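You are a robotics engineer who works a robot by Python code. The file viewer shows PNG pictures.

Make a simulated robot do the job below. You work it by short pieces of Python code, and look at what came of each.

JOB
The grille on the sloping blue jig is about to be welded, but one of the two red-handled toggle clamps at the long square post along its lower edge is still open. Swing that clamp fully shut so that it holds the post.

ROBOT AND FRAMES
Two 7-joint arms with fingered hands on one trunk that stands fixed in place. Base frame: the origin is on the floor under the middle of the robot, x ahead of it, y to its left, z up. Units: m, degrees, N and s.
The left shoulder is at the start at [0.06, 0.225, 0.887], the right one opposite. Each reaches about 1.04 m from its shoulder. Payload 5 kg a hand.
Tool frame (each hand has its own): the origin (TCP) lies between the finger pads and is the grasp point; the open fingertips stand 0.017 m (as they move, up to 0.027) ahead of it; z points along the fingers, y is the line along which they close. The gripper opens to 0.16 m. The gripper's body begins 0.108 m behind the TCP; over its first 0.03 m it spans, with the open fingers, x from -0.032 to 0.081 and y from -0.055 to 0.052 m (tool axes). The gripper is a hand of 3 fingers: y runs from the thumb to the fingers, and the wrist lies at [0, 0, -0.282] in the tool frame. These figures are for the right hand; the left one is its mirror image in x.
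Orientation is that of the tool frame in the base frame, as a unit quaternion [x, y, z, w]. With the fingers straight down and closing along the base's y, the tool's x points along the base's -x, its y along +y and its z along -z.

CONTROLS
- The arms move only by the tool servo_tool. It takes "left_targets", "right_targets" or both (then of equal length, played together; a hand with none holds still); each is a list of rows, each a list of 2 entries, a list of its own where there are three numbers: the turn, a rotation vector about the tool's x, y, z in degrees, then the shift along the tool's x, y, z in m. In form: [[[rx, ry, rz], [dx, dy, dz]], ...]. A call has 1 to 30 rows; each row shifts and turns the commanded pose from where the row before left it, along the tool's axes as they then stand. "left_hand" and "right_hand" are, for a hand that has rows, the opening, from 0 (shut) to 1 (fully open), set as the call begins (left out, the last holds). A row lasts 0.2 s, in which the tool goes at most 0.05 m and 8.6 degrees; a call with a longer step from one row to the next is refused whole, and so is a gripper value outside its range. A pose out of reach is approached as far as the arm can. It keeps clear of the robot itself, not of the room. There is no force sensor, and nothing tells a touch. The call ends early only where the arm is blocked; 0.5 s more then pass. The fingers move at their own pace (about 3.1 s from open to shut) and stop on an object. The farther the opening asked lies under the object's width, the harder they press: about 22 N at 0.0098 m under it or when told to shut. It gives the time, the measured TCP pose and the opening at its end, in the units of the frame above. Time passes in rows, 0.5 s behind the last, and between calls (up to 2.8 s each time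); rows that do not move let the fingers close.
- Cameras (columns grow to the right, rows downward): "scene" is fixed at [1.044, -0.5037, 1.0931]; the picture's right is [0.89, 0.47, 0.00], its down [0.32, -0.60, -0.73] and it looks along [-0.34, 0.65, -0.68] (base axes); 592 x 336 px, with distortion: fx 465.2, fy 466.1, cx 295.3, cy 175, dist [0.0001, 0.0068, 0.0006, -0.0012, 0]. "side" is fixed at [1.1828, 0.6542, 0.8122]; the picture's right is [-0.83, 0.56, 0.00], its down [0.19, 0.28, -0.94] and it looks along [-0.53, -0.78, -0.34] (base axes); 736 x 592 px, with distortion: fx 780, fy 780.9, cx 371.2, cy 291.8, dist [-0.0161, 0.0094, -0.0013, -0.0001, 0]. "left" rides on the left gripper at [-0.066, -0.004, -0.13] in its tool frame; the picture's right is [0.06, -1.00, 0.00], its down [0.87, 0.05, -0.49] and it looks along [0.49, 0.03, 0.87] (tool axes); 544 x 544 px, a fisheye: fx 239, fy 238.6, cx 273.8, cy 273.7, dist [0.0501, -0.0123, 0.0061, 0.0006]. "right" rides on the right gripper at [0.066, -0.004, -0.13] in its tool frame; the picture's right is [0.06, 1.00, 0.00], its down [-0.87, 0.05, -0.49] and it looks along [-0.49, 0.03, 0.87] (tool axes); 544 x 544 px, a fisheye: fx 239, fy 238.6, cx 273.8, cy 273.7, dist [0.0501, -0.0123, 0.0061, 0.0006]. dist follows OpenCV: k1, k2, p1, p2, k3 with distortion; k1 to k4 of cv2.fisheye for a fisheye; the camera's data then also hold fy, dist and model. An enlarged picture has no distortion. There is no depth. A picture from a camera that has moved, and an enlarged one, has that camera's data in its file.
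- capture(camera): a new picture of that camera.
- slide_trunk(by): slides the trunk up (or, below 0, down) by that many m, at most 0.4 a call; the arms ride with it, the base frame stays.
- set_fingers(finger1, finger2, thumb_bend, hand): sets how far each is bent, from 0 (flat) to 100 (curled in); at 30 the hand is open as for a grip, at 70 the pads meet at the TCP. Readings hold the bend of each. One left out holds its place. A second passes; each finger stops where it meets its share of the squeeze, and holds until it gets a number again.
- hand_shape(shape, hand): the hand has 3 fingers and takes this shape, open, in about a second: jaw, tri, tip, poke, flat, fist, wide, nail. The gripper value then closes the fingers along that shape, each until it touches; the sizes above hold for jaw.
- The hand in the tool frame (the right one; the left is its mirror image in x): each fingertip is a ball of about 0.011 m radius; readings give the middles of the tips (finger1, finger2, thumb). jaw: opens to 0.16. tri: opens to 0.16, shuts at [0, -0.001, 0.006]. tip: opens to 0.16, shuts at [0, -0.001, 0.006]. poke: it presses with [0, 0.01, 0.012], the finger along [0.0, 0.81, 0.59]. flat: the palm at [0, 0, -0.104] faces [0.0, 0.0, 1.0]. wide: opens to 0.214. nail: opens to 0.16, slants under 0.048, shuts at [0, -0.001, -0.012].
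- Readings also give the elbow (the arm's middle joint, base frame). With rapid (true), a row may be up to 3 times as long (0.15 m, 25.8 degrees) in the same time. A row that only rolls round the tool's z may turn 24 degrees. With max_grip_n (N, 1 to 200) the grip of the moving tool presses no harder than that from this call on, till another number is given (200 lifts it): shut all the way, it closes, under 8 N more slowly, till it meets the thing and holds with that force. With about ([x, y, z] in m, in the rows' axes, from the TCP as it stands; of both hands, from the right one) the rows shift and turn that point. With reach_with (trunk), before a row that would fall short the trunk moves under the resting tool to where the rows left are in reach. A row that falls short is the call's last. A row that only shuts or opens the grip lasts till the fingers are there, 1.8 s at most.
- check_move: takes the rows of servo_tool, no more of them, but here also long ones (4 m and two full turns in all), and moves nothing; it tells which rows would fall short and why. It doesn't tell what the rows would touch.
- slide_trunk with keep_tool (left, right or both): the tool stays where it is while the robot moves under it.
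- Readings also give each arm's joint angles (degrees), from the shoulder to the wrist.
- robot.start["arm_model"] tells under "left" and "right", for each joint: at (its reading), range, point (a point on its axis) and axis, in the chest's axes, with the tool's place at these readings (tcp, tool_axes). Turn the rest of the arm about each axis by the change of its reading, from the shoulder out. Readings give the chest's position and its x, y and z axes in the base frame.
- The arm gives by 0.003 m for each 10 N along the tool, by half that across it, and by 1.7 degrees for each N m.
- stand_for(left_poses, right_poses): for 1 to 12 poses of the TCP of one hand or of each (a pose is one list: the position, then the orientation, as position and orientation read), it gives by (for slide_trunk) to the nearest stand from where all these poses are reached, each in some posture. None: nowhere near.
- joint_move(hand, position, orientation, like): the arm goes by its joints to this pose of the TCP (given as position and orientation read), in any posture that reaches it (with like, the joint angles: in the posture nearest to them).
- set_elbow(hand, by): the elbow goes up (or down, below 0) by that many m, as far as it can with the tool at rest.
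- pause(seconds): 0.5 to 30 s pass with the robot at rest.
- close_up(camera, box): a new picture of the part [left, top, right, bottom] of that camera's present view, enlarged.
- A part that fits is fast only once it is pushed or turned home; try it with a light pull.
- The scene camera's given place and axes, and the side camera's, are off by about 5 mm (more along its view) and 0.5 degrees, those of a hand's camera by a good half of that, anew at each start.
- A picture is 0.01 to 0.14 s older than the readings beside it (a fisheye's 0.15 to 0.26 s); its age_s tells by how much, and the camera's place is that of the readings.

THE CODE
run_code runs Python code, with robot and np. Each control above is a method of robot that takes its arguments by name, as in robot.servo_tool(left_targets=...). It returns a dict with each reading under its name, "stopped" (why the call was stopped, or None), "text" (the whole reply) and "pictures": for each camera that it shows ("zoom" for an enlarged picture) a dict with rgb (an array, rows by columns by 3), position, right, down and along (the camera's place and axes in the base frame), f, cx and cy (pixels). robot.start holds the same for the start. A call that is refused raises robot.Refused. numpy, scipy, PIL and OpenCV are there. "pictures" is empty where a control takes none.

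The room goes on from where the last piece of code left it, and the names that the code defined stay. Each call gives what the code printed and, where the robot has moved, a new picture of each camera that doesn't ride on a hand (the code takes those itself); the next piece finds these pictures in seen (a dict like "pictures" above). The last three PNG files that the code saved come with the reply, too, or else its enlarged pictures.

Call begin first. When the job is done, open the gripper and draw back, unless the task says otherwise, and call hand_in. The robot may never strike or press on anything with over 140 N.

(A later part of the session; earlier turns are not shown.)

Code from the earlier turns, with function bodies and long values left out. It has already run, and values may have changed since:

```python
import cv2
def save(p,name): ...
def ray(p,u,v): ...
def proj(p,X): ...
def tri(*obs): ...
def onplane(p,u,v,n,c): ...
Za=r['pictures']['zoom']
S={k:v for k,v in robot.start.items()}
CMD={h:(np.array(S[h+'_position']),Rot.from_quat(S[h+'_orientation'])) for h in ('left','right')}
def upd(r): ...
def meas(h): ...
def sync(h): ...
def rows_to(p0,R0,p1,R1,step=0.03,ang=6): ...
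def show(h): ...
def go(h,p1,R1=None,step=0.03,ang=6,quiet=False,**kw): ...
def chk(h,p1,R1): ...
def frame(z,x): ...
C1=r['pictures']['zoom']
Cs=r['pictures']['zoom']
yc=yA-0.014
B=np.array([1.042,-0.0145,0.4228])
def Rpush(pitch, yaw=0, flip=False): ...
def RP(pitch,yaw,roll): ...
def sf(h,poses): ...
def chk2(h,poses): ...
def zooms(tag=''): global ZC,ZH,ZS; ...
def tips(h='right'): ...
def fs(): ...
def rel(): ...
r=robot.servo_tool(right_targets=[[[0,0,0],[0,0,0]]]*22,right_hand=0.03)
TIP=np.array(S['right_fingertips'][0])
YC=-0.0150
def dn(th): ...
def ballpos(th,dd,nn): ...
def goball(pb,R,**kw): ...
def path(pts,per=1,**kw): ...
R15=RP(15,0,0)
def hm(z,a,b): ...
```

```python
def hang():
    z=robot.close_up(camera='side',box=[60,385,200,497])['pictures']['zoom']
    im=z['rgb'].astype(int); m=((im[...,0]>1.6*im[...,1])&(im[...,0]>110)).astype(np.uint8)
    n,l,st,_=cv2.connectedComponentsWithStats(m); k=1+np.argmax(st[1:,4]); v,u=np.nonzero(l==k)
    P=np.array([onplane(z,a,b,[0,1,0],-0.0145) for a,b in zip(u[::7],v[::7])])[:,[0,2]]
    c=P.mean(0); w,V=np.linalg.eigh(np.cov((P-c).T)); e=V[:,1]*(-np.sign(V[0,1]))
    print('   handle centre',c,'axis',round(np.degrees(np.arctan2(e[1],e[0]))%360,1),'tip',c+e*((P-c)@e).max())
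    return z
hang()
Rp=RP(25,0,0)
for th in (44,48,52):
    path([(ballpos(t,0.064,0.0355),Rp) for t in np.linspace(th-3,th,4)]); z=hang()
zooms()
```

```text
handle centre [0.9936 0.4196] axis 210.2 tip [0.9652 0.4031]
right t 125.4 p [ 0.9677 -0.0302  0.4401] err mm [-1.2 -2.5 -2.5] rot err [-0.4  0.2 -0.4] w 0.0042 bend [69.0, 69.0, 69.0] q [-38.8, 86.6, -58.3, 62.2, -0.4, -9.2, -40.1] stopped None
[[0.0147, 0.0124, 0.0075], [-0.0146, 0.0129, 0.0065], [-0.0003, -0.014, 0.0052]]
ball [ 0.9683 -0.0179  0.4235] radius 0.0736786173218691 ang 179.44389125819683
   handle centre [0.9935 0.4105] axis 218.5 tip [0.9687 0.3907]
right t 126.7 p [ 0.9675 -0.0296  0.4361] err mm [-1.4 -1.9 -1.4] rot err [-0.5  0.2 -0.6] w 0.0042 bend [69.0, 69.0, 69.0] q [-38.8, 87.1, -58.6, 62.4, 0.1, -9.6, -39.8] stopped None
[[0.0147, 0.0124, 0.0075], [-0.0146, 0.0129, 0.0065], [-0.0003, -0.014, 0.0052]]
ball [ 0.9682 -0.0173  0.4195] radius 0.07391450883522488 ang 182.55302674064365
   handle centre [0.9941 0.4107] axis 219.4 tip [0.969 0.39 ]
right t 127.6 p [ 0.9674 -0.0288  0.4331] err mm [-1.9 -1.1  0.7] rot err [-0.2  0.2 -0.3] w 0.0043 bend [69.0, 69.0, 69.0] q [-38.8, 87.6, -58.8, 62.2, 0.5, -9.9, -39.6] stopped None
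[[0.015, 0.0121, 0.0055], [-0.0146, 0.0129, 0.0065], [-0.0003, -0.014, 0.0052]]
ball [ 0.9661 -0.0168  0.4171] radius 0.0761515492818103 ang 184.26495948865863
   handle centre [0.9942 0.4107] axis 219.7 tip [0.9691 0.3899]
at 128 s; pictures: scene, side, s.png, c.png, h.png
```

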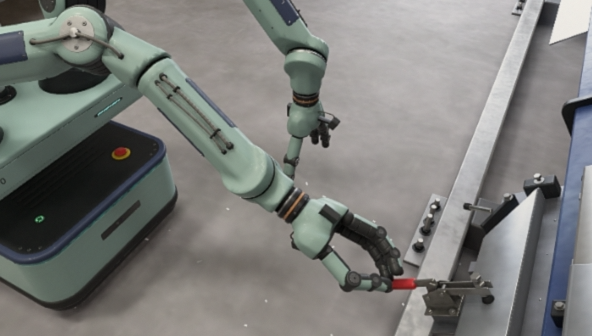

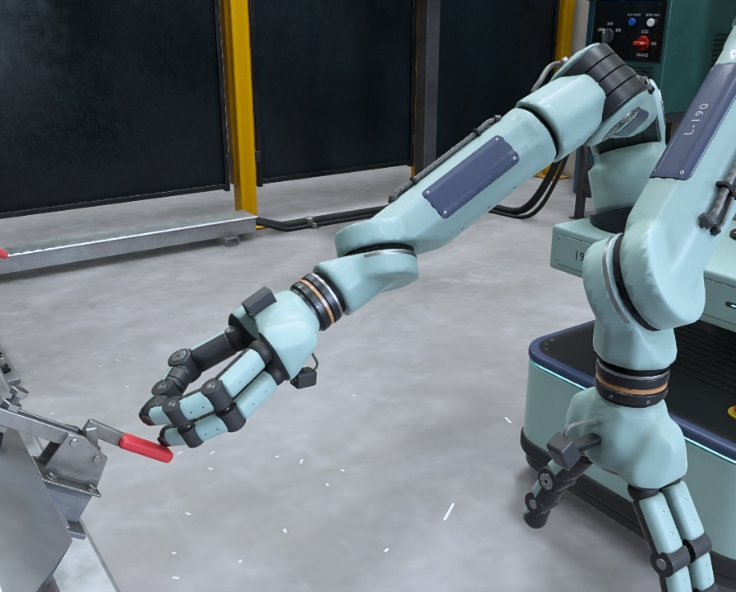

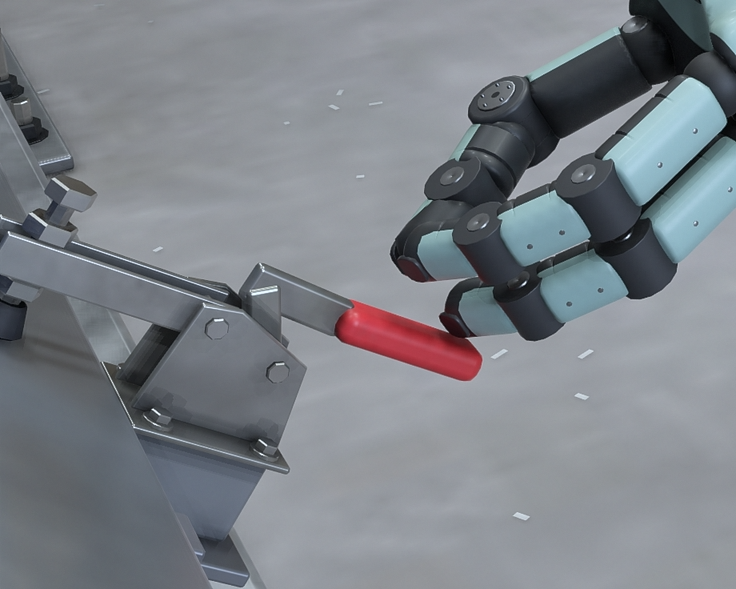

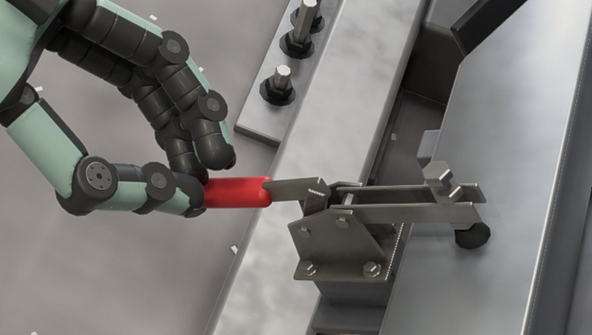

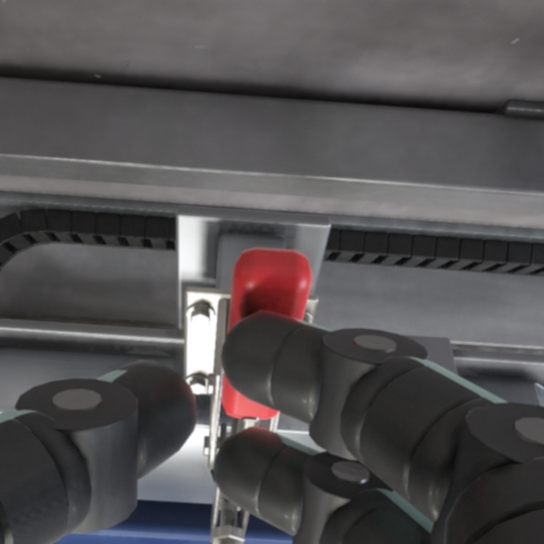

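```python
Zt=robot.close_up(camera='side',box=[0,240,30,270])['pictures']['zoom']; save(Zt,'t.png')
Zl=robot.close_up(camera='side',box=[50,395,150,485])['pictures']['zoom']; save(Zl,'l.png')
Zp=robot.close_up(camera='scene',box=[415,260,505,325])['pictures']['zoom']; save(Zp,'p.png')
def redfit(z,y,thr=1.6):
    im=z['rgb'].astype(int); m=((im[...,0]>thr*im[...,1])&(im[...,0]>90)).astype(np.uint8)
    n,l,st,_=cv2.connectedComponentsWithStats(m); k=1+np.argmax(st[1:,4]); v,u=np.nonzero(l==k)
    P=np.array([onplane(z,a,b,[0,1,0],y) for a,b in zip(u[::3],v[::3])])[:,[0,2]]
    c=P.mean(0); w,V=np.linalg.eigh(np.cov((P-c).T)); e=V[:,1]*(-np.sign(V[0,1]))
    return c,np.degrees(np.arctan2(e[1],e[0]))%360,c+e*((P-c)@e).max(),c+e*((P-c)@e).min()
print('twin C1',redfit(C1,yc))
# twin edges in side camera
im=Cs['rgb'].astype(int); m=(im[...,0]>1.5*im[...,1])
top=[];bot=[]
for u in range(2,52,4):
    v=np.nonzero(m[:,u])[0]; top.append(onplane(Cs,u,v.min(),[0,1,0],-0.835)); bot.append(onplane(Cs,u,v.max(),[0,1,0],-0.835))
for E in (np.array(top),np.array(bot)):
    print(180+np.degrees(np.arctan(np.polyfit(E[:,0],E[:,2],1)[0])))
```

```text
twin C1 (array([0.9942, 0.4161]), np.float64(216.72357786030057), array([0.969 , 0.3973]), array([1.0218, 0.4367]))
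218.6882313110164
218.0370061238251
at 128 s; pictures: t.png, l.png, p.png
```

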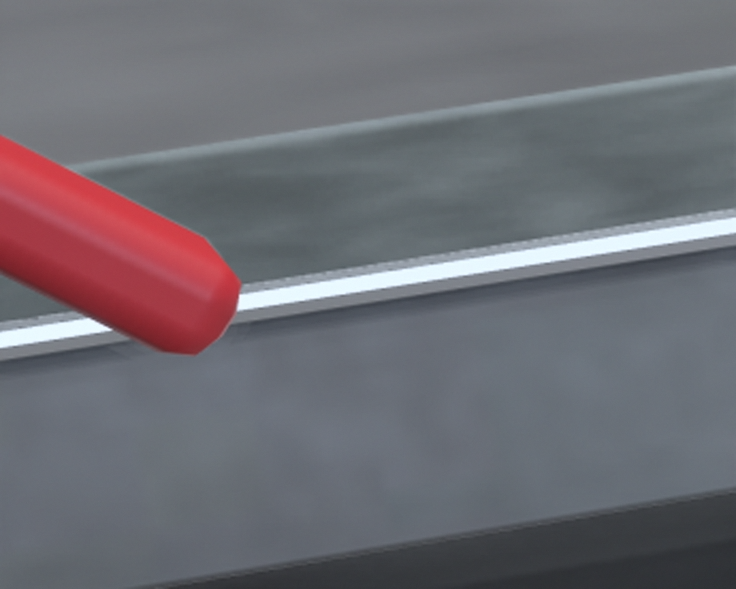

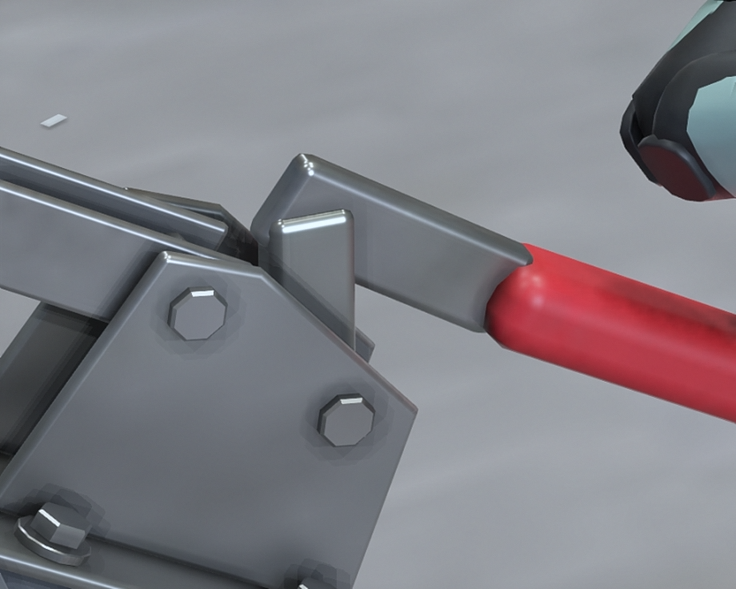

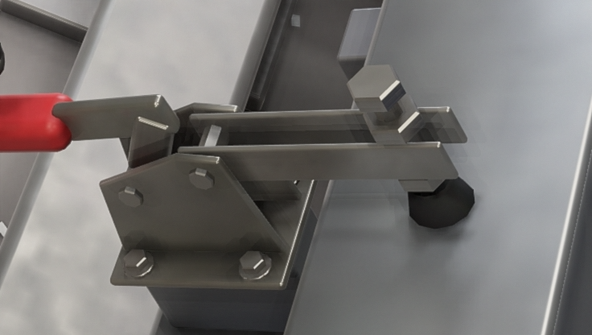

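```python
def edges(tag=None):
    z=robot.close_up(camera='side',box=[100,410,190,482])['pictures']['zoom']
    if tag: save(z,tag)
    im=z['rgb'].astype(int); m=((im[...,0]>1.5*im[...,1])&(im[...,0]>90))
    us=np.nonzero(m.sum(0)>20)[0]; u0,u1=us.min(),us.max(); top=[];bot=[]
    for u in range(int(u0+0.22*(u1-u0)),int(u0+0.62*(u1-u0)),4):
        v=np.nonzero(m[:,u])[0]; top.append(onplane(z,u,v.min(),[0,1,0],-0.0145)); bot.append(onplane(z,u,v.max(),[0,1,0],-0.0145))
    print('edge angles',[round(180+np.degrees(np.arctan(np.polyfit(E[:,0],E[:,2],1)[0])),2) for E in (np.array(top),np.array(bot))], 'bottom z at x=0.99',np.polyval(np.polyfit(np.array(bot)[:,0],np.array(bot)[:,2],1),0.99))
edges()
path([(ballpos(52,0.064,nn),Rp) for nn in (0.040,0.045,0.050,0.055)],step=0.003)
r=robot.pause(seconds=2); upd(r)
edges(); z=hang()
zooms()
```

```text
edge angles [np.float64(216.77), np.float64(216.65)] bottom z at x=0.99 0.398440483431621
right t 129.7 p [ 0.956  -0.0285  0.4479] err mm [-2.1 -0.8 -0.5] rot err [-0.4  0.3 -0.4] w 0.0042 bend [69.0, 69.0, 69.0] q [-40.8, 85.3, -58.6, 66.3, 0.1, -11.1, -39.6] stopped None
[[0.015, 0.0121, 0.0055], [-0.0146, 0.0129, 0.0065], [-0.0003, -0.014, 0.0052]]
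ball [ 0.9546 -0.0165  0.4319] radius 0.08783171051132858 ang 174.05310388128206
edge angles [np.float64(216.68), np.float64(216.59)] bottom z at x=0.99 0.398510529557485
   handle centre [0.9931 0.4104] axis 218.1 tip [0.9683 0.391 ]
at 132 s; pictures: scene, side, s.png, c.png, h.png
```

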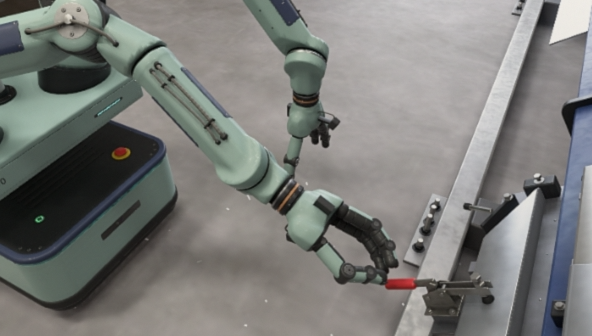

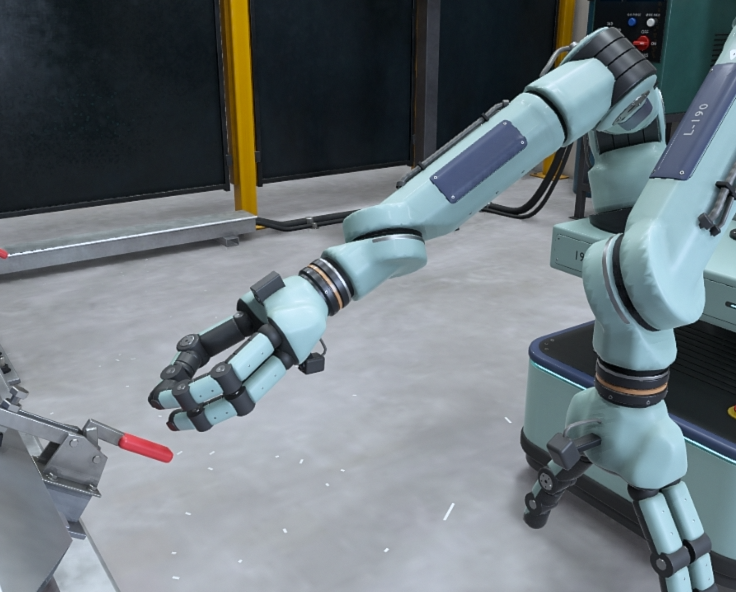

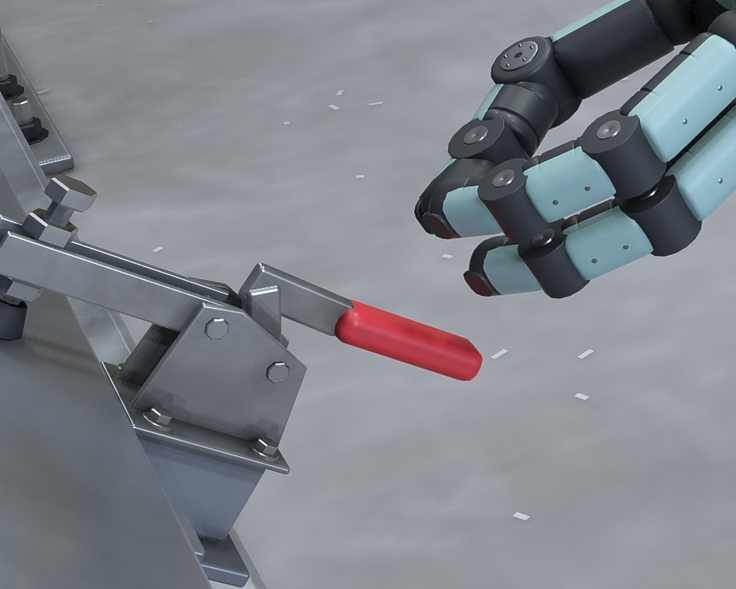

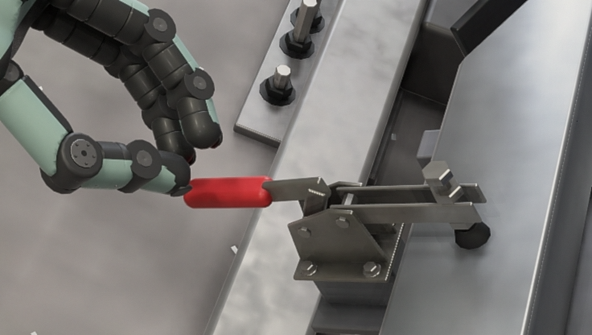

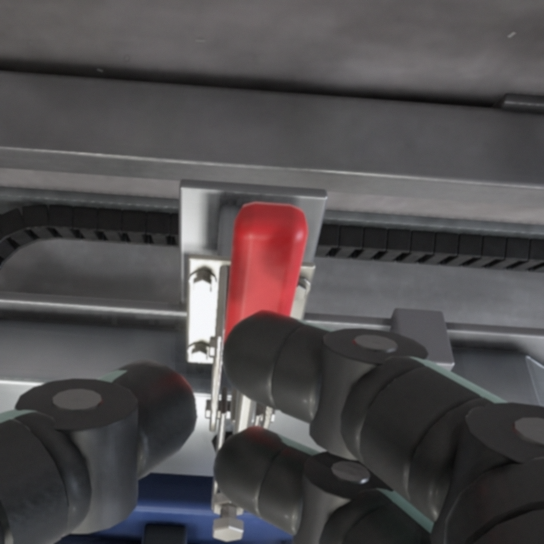

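```python
im=Zt['rgb'].astype(int); m=(im[...,0]>1.5*im[...,1]); top=[];bot=[]
for u in range(4,130,4):
    v=np.nonzero(m[:,u])[0]; top.append(onplane(Zt,u,v.min(),[0,1,0],-0.835)); bot.append(onplane(Zt,u,v.max(),[0,1,0],-0.835))
print('twin',[180+np.degrees(np.arctan(np.polyfit(E[:,0],E[:,2],1)[0])) for E in (np.array(top),np.array(bot))])
print('base plate', (lambda v:np.degrees(np.arctan2(v[2],v[0])))(onplane(Za,187,343,[0,1,0],0.009)-onplane(Za,470,422,[0,1,0],0.009)))
path([(ballpos(54,0.062,nn),Rp) for nn in (0.050,0.046,0.043,0.040,0.038)],step=0.003); edges()
for nn in (0.035,0.032):
    path([(ballpos(54,0.062,nn+0.0015),Rp),(ballpos(54,0.062,nn),Rp)]); edges()
zooms()
```

```text
twin [np.float64(218.68625206741694), np.float64(218.48467226691878)]
base plate 36.89149234047811
right t 133.7 p [ 0.968  -0.0266  0.4334] err mm [-1.7  1.1  0.4] rot err [-0.3  0.3 -0.3] w 0.0043 bend [69.0, 69.0, 69.0] q [-38.7, 87.5, -58.7, 62.0, 0.2, -9.6, -39.6] stopped None
[[0.0153, 0.0121, 0.0066], [-0.0146, 0.0129, 0.0065], [-0.0003, -0.014, 0.0052]]
ball [ 0.9675 -0.0146  0.4167] radius 0.07475690293662564 ang 184.69685755073098
edge angles [np.float64(216.72), np.float64(216.62)] bottom z at x=0.99 0.39848033496111535
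right t 134.6 p [ 0.9698 -0.0265  0.4325] err mm [-1.7  1.2  1.9] rot err [-0.2  0.3 -0.1] w 0.0046 bend [70.0, 69.0, 69.0] q [-38.3, 87.4, -58.3, 61.5, -0.1, -9.7, -39.7] stopped None
[[0.0152, 0.0112, 0.0053], [-0.0146, 0.0129, 0.0065], [-0.0003, -0.014, 0.0052]]
ball [ 0.9681 -0.0154  0.4165] radius 0.074158098168108 ang 184.90761730088073
edge angles [np.float64(201.48), np.float64(216.83)] bottom z at x=0.99 0.39824359770220236
right t 135.5 p [ 0.9703 -0.0286  0.4316] err mm [-3.  -0.9  3.4] rot err [-0.2  0.4  0. ] w 0.0045 bend [70.0, 69.0, 69.0] q [-38.0, 87.5, -58.0, 61.2, -0.4, -9.5, -39.8] stopped None
[[0.0147, 0.0109, 0.0061], [-0.0146, 0.0129, 0.0065], [-0.0003, -0.014, 0.0052]]
ball [ 0.9695 -0.0177  0.4157] radius 0.07285605893725793 ang 185.6124861567144
edge angles [np.float64(203.46), np.float64(218.82)] bottom z at x=0.99 0.39581605453619806
at 135 s; pictures: scene, side, s.png, c.png, h.png
```

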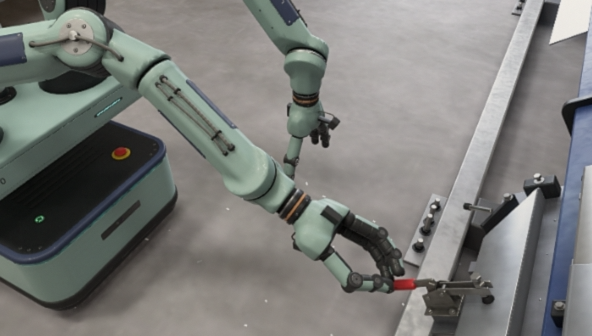

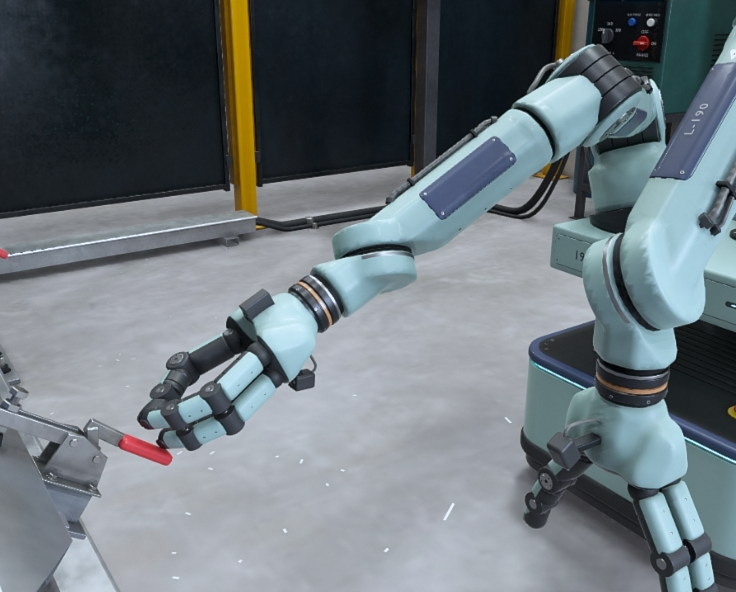

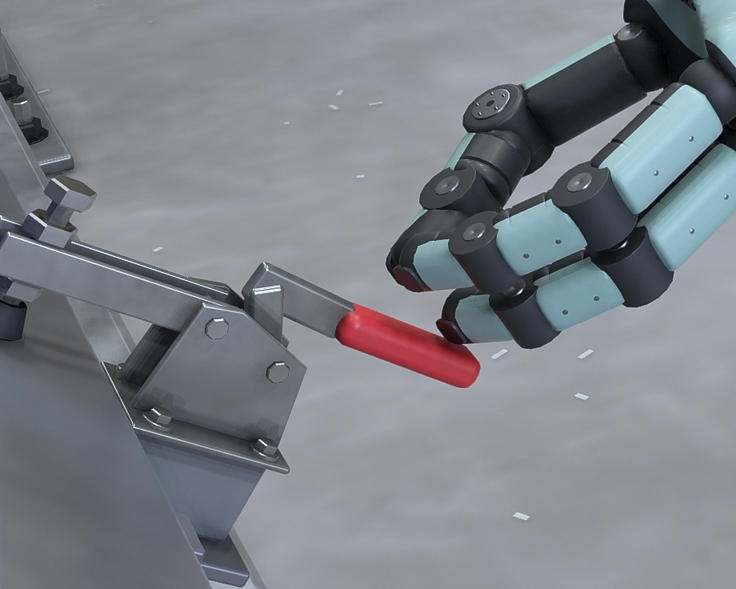

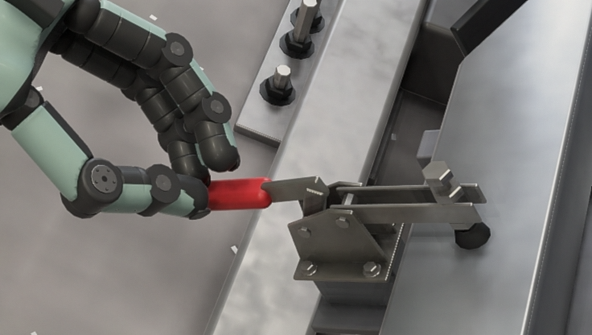

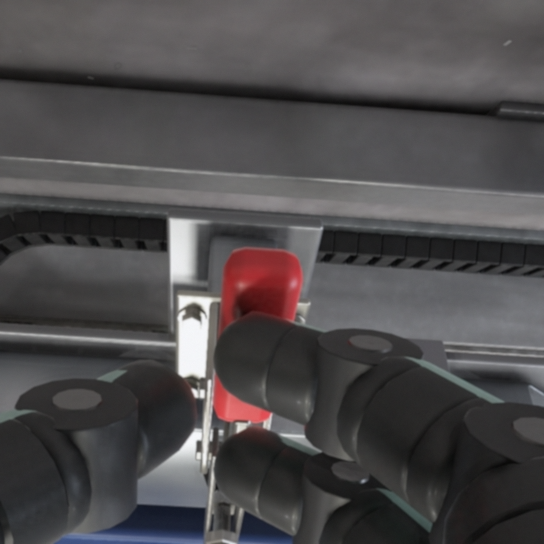

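```python
for nn in (0.030,0.028):
    path([(ballpos(54,0.062,nn+0.001),Rp),(ballpos(54,0.062,nn),Rp)]); edges()
zooms()
```

```text
right t 136.3 p [ 0.9701 -0.0287  0.4317] err mm [-4.4 -1.   5.1] rot err [-0.2  0.4  0. ] w 0.0045 bend [70.0, 69.0, 69.0] q [-38.0, 87.4, -57.9, 61.2, -0.4, -9.6, -39.8] stopped None
[[0.0147, 0.0109, 0.0061], [-0.0146, 0.0129, 0.0065], [-0.0003, -0.014, 0.0052]]
ball [ 0.9693 -0.0178  0.4158] radius 0.07304541724540099 ang 185.51908102308414
edge angles [np.float64(208.41), np.float64(218.86)] bottom z at x=0.99 0.39581428723963935
right t 137.2 p [ 0.9708 -0.0283  0.4314] err mm [-4.9 -0.6  6.4] rot err [-0.2  0.4  0. ] w 0.005 bend [70.0, 69.0, 69.0] q [-37.7, 87.4, -57.7, 60.9, -0.6, -9.4, -40.0] stopped None
[[0.0151, 0.0113, 0.0047], [-0.0146, 0.0129, 0.0065], [-0.0003, -0.014, 0.0052]]
ball [ 0.9686 -0.017   0.4157] radius 0.07378433325271563 ang 185.51159791758275
edge angles [np.float64(199.1), np.float64(218.91)] bottom z at x=0.99 0.3958067332537957
at 137 s; pictures: scene, side, s.png, c.png, h.png
```

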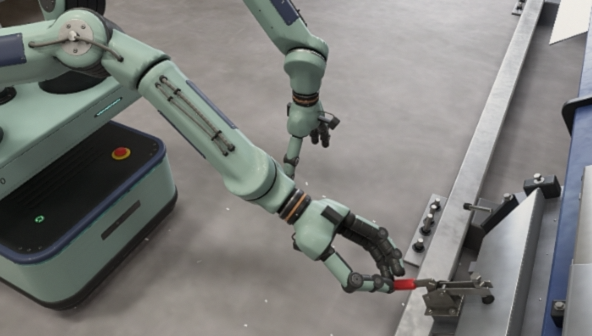

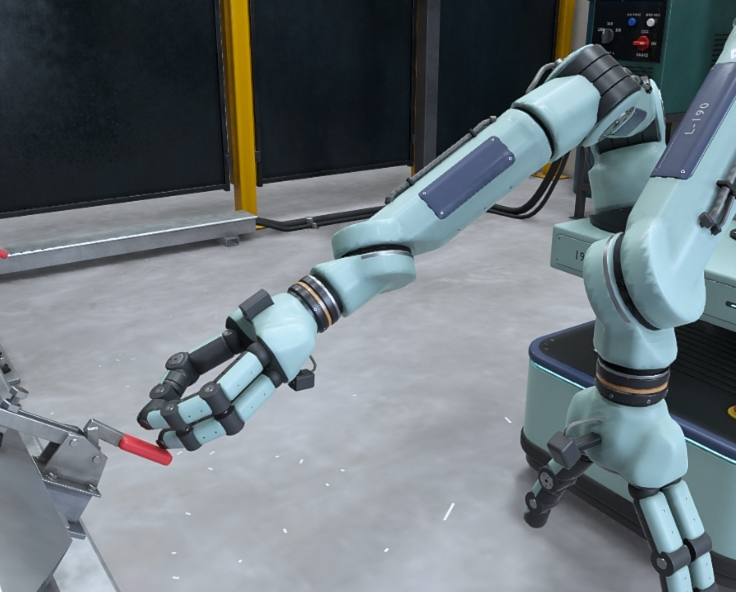

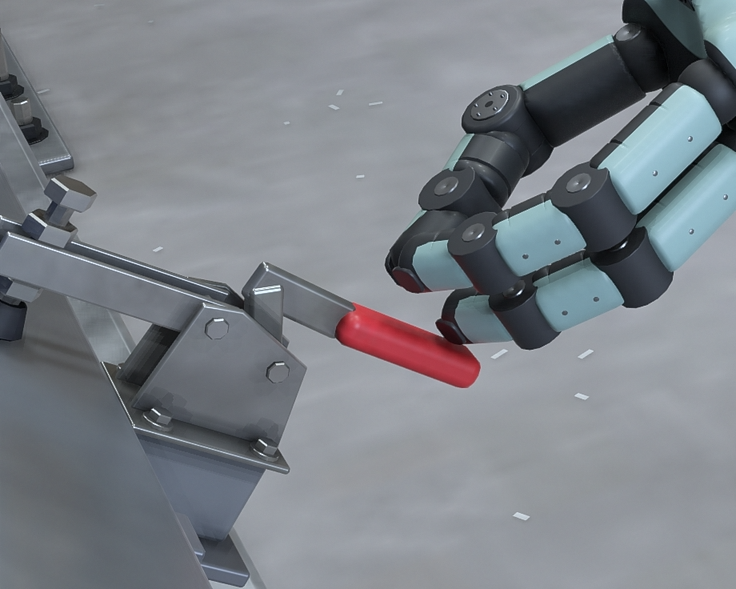

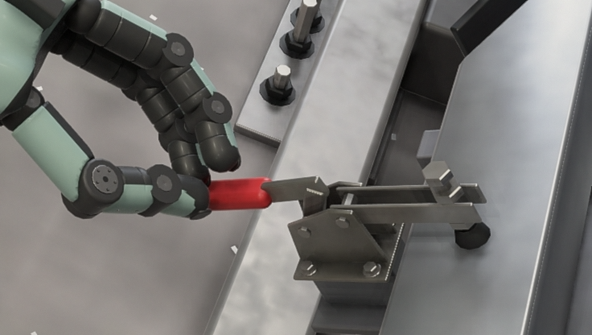

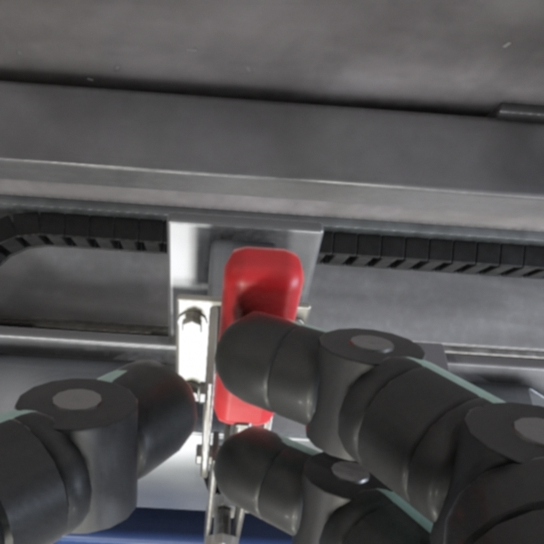

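```python
path([(ballpos(54,0.062,nn),Rp) for nn in (0.032,0.036,0.042,0.050,0.060)],step=0.003); edges()
go('right',[0.80,-0.15,0.58],Rp,step=0.02)
r=robot.servo_tool(right_targets=[[[0,0,0],[0,0,0]]]*18,right_hand=1.0); upd(r); fs()
r=robot.pause(seconds=3); upd(r)
edges()
save(robot.close_up(camera='side',box=[0,320,250,540])['pictures']['zoom'],'s.png')
save(robot.close_up(camera='scene',box=[375,245,515,335])['pictures']['zoom'],'c.png')
save(robot.capture(camera='right')['pictures']['right'],'h.png')
```

```text
right t 140.3 p [ 0.9565 -0.0291  0.4503] err mm [ 0.  -1.4 -0.4] rot err [-0.4  0.2 -0.2] w 0.005 bend [69.0, 69.0, 69.0] q [-40.9, 84.8, -58.3, 66.6, -0.3, -11.3, -39.6] stopped None
[[0.0151, 0.0131, 0.0057], [-0.0146, 0.0129, 0.0065], [-0.0003, -0.014, 0.0052]]
ball [ 0.9553 -0.0161  0.4341] radius 0.08744140781341414 ang 172.56091353441684
edge angles [np.float64(218.93), np.float64(218.94)] bottom z at x=0.99 0.39580336036246133
right t 143.0 p [ 0.7987 -0.15    0.5803] err mm [-1.3  0.   0.3] rot err [-0.4  0.2 -0.2] w 0.005 bend [69.0, 69.0, 69.0] q [-55.2, 55.6, -63.3, 111.2, -6.7, -32.2, -41.6] stopped None
jaw [[0.0146, 0.0906, 0.0057], [-0.015, 0.0911, 0.0063], [0.0003, -0.0918, 0.0053]] [30.0, 30.0, 29.0] 0.1597 None
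edge angles [np.float64(218.93), np.float64(218.91)] bottom z at x=0.99 0.3958067332537957
at 152 s; pictures: scene, side, s.png, c.png, h.png
```

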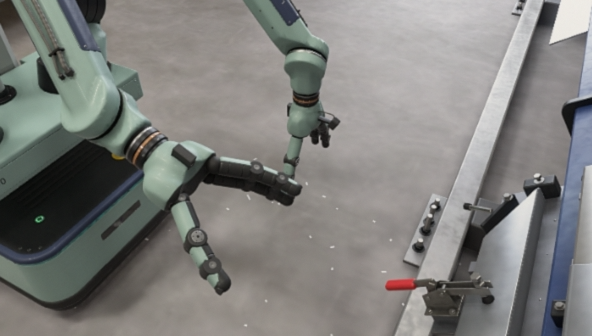

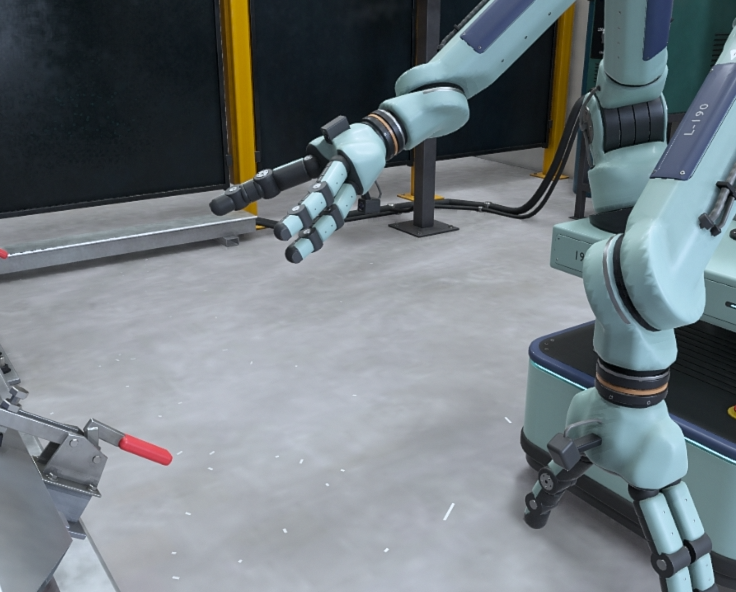

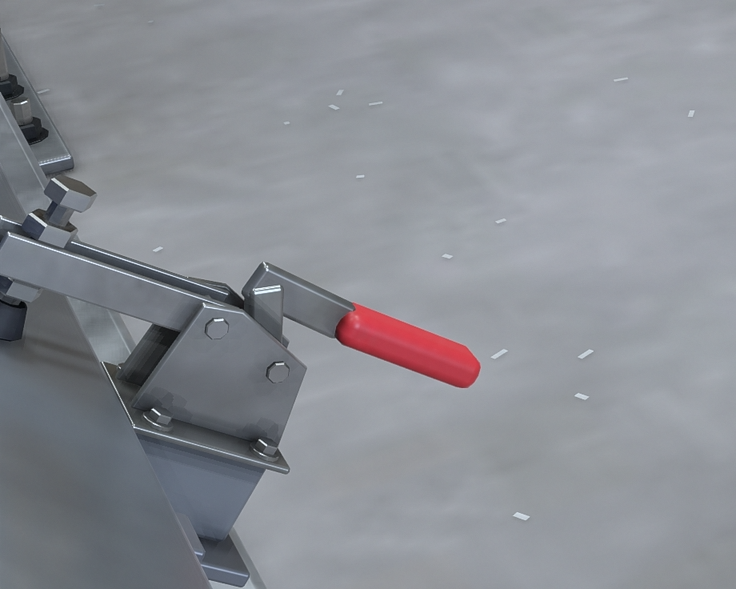

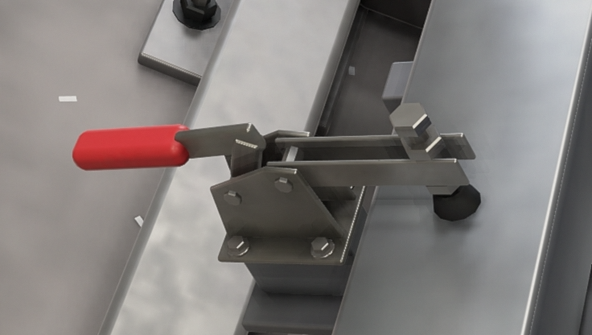

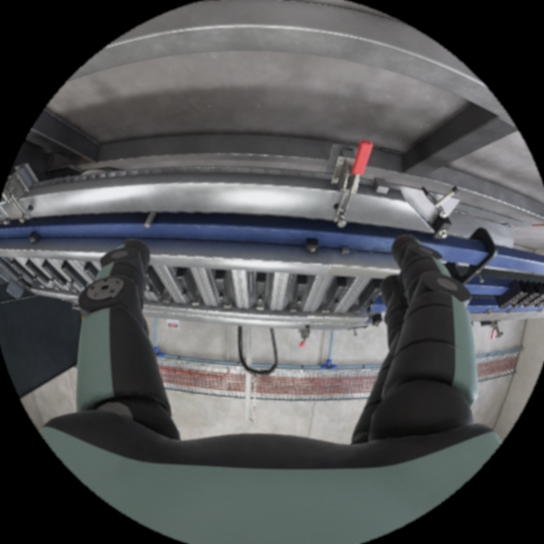

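Request:
hand_in()

```text
Handed in.
```

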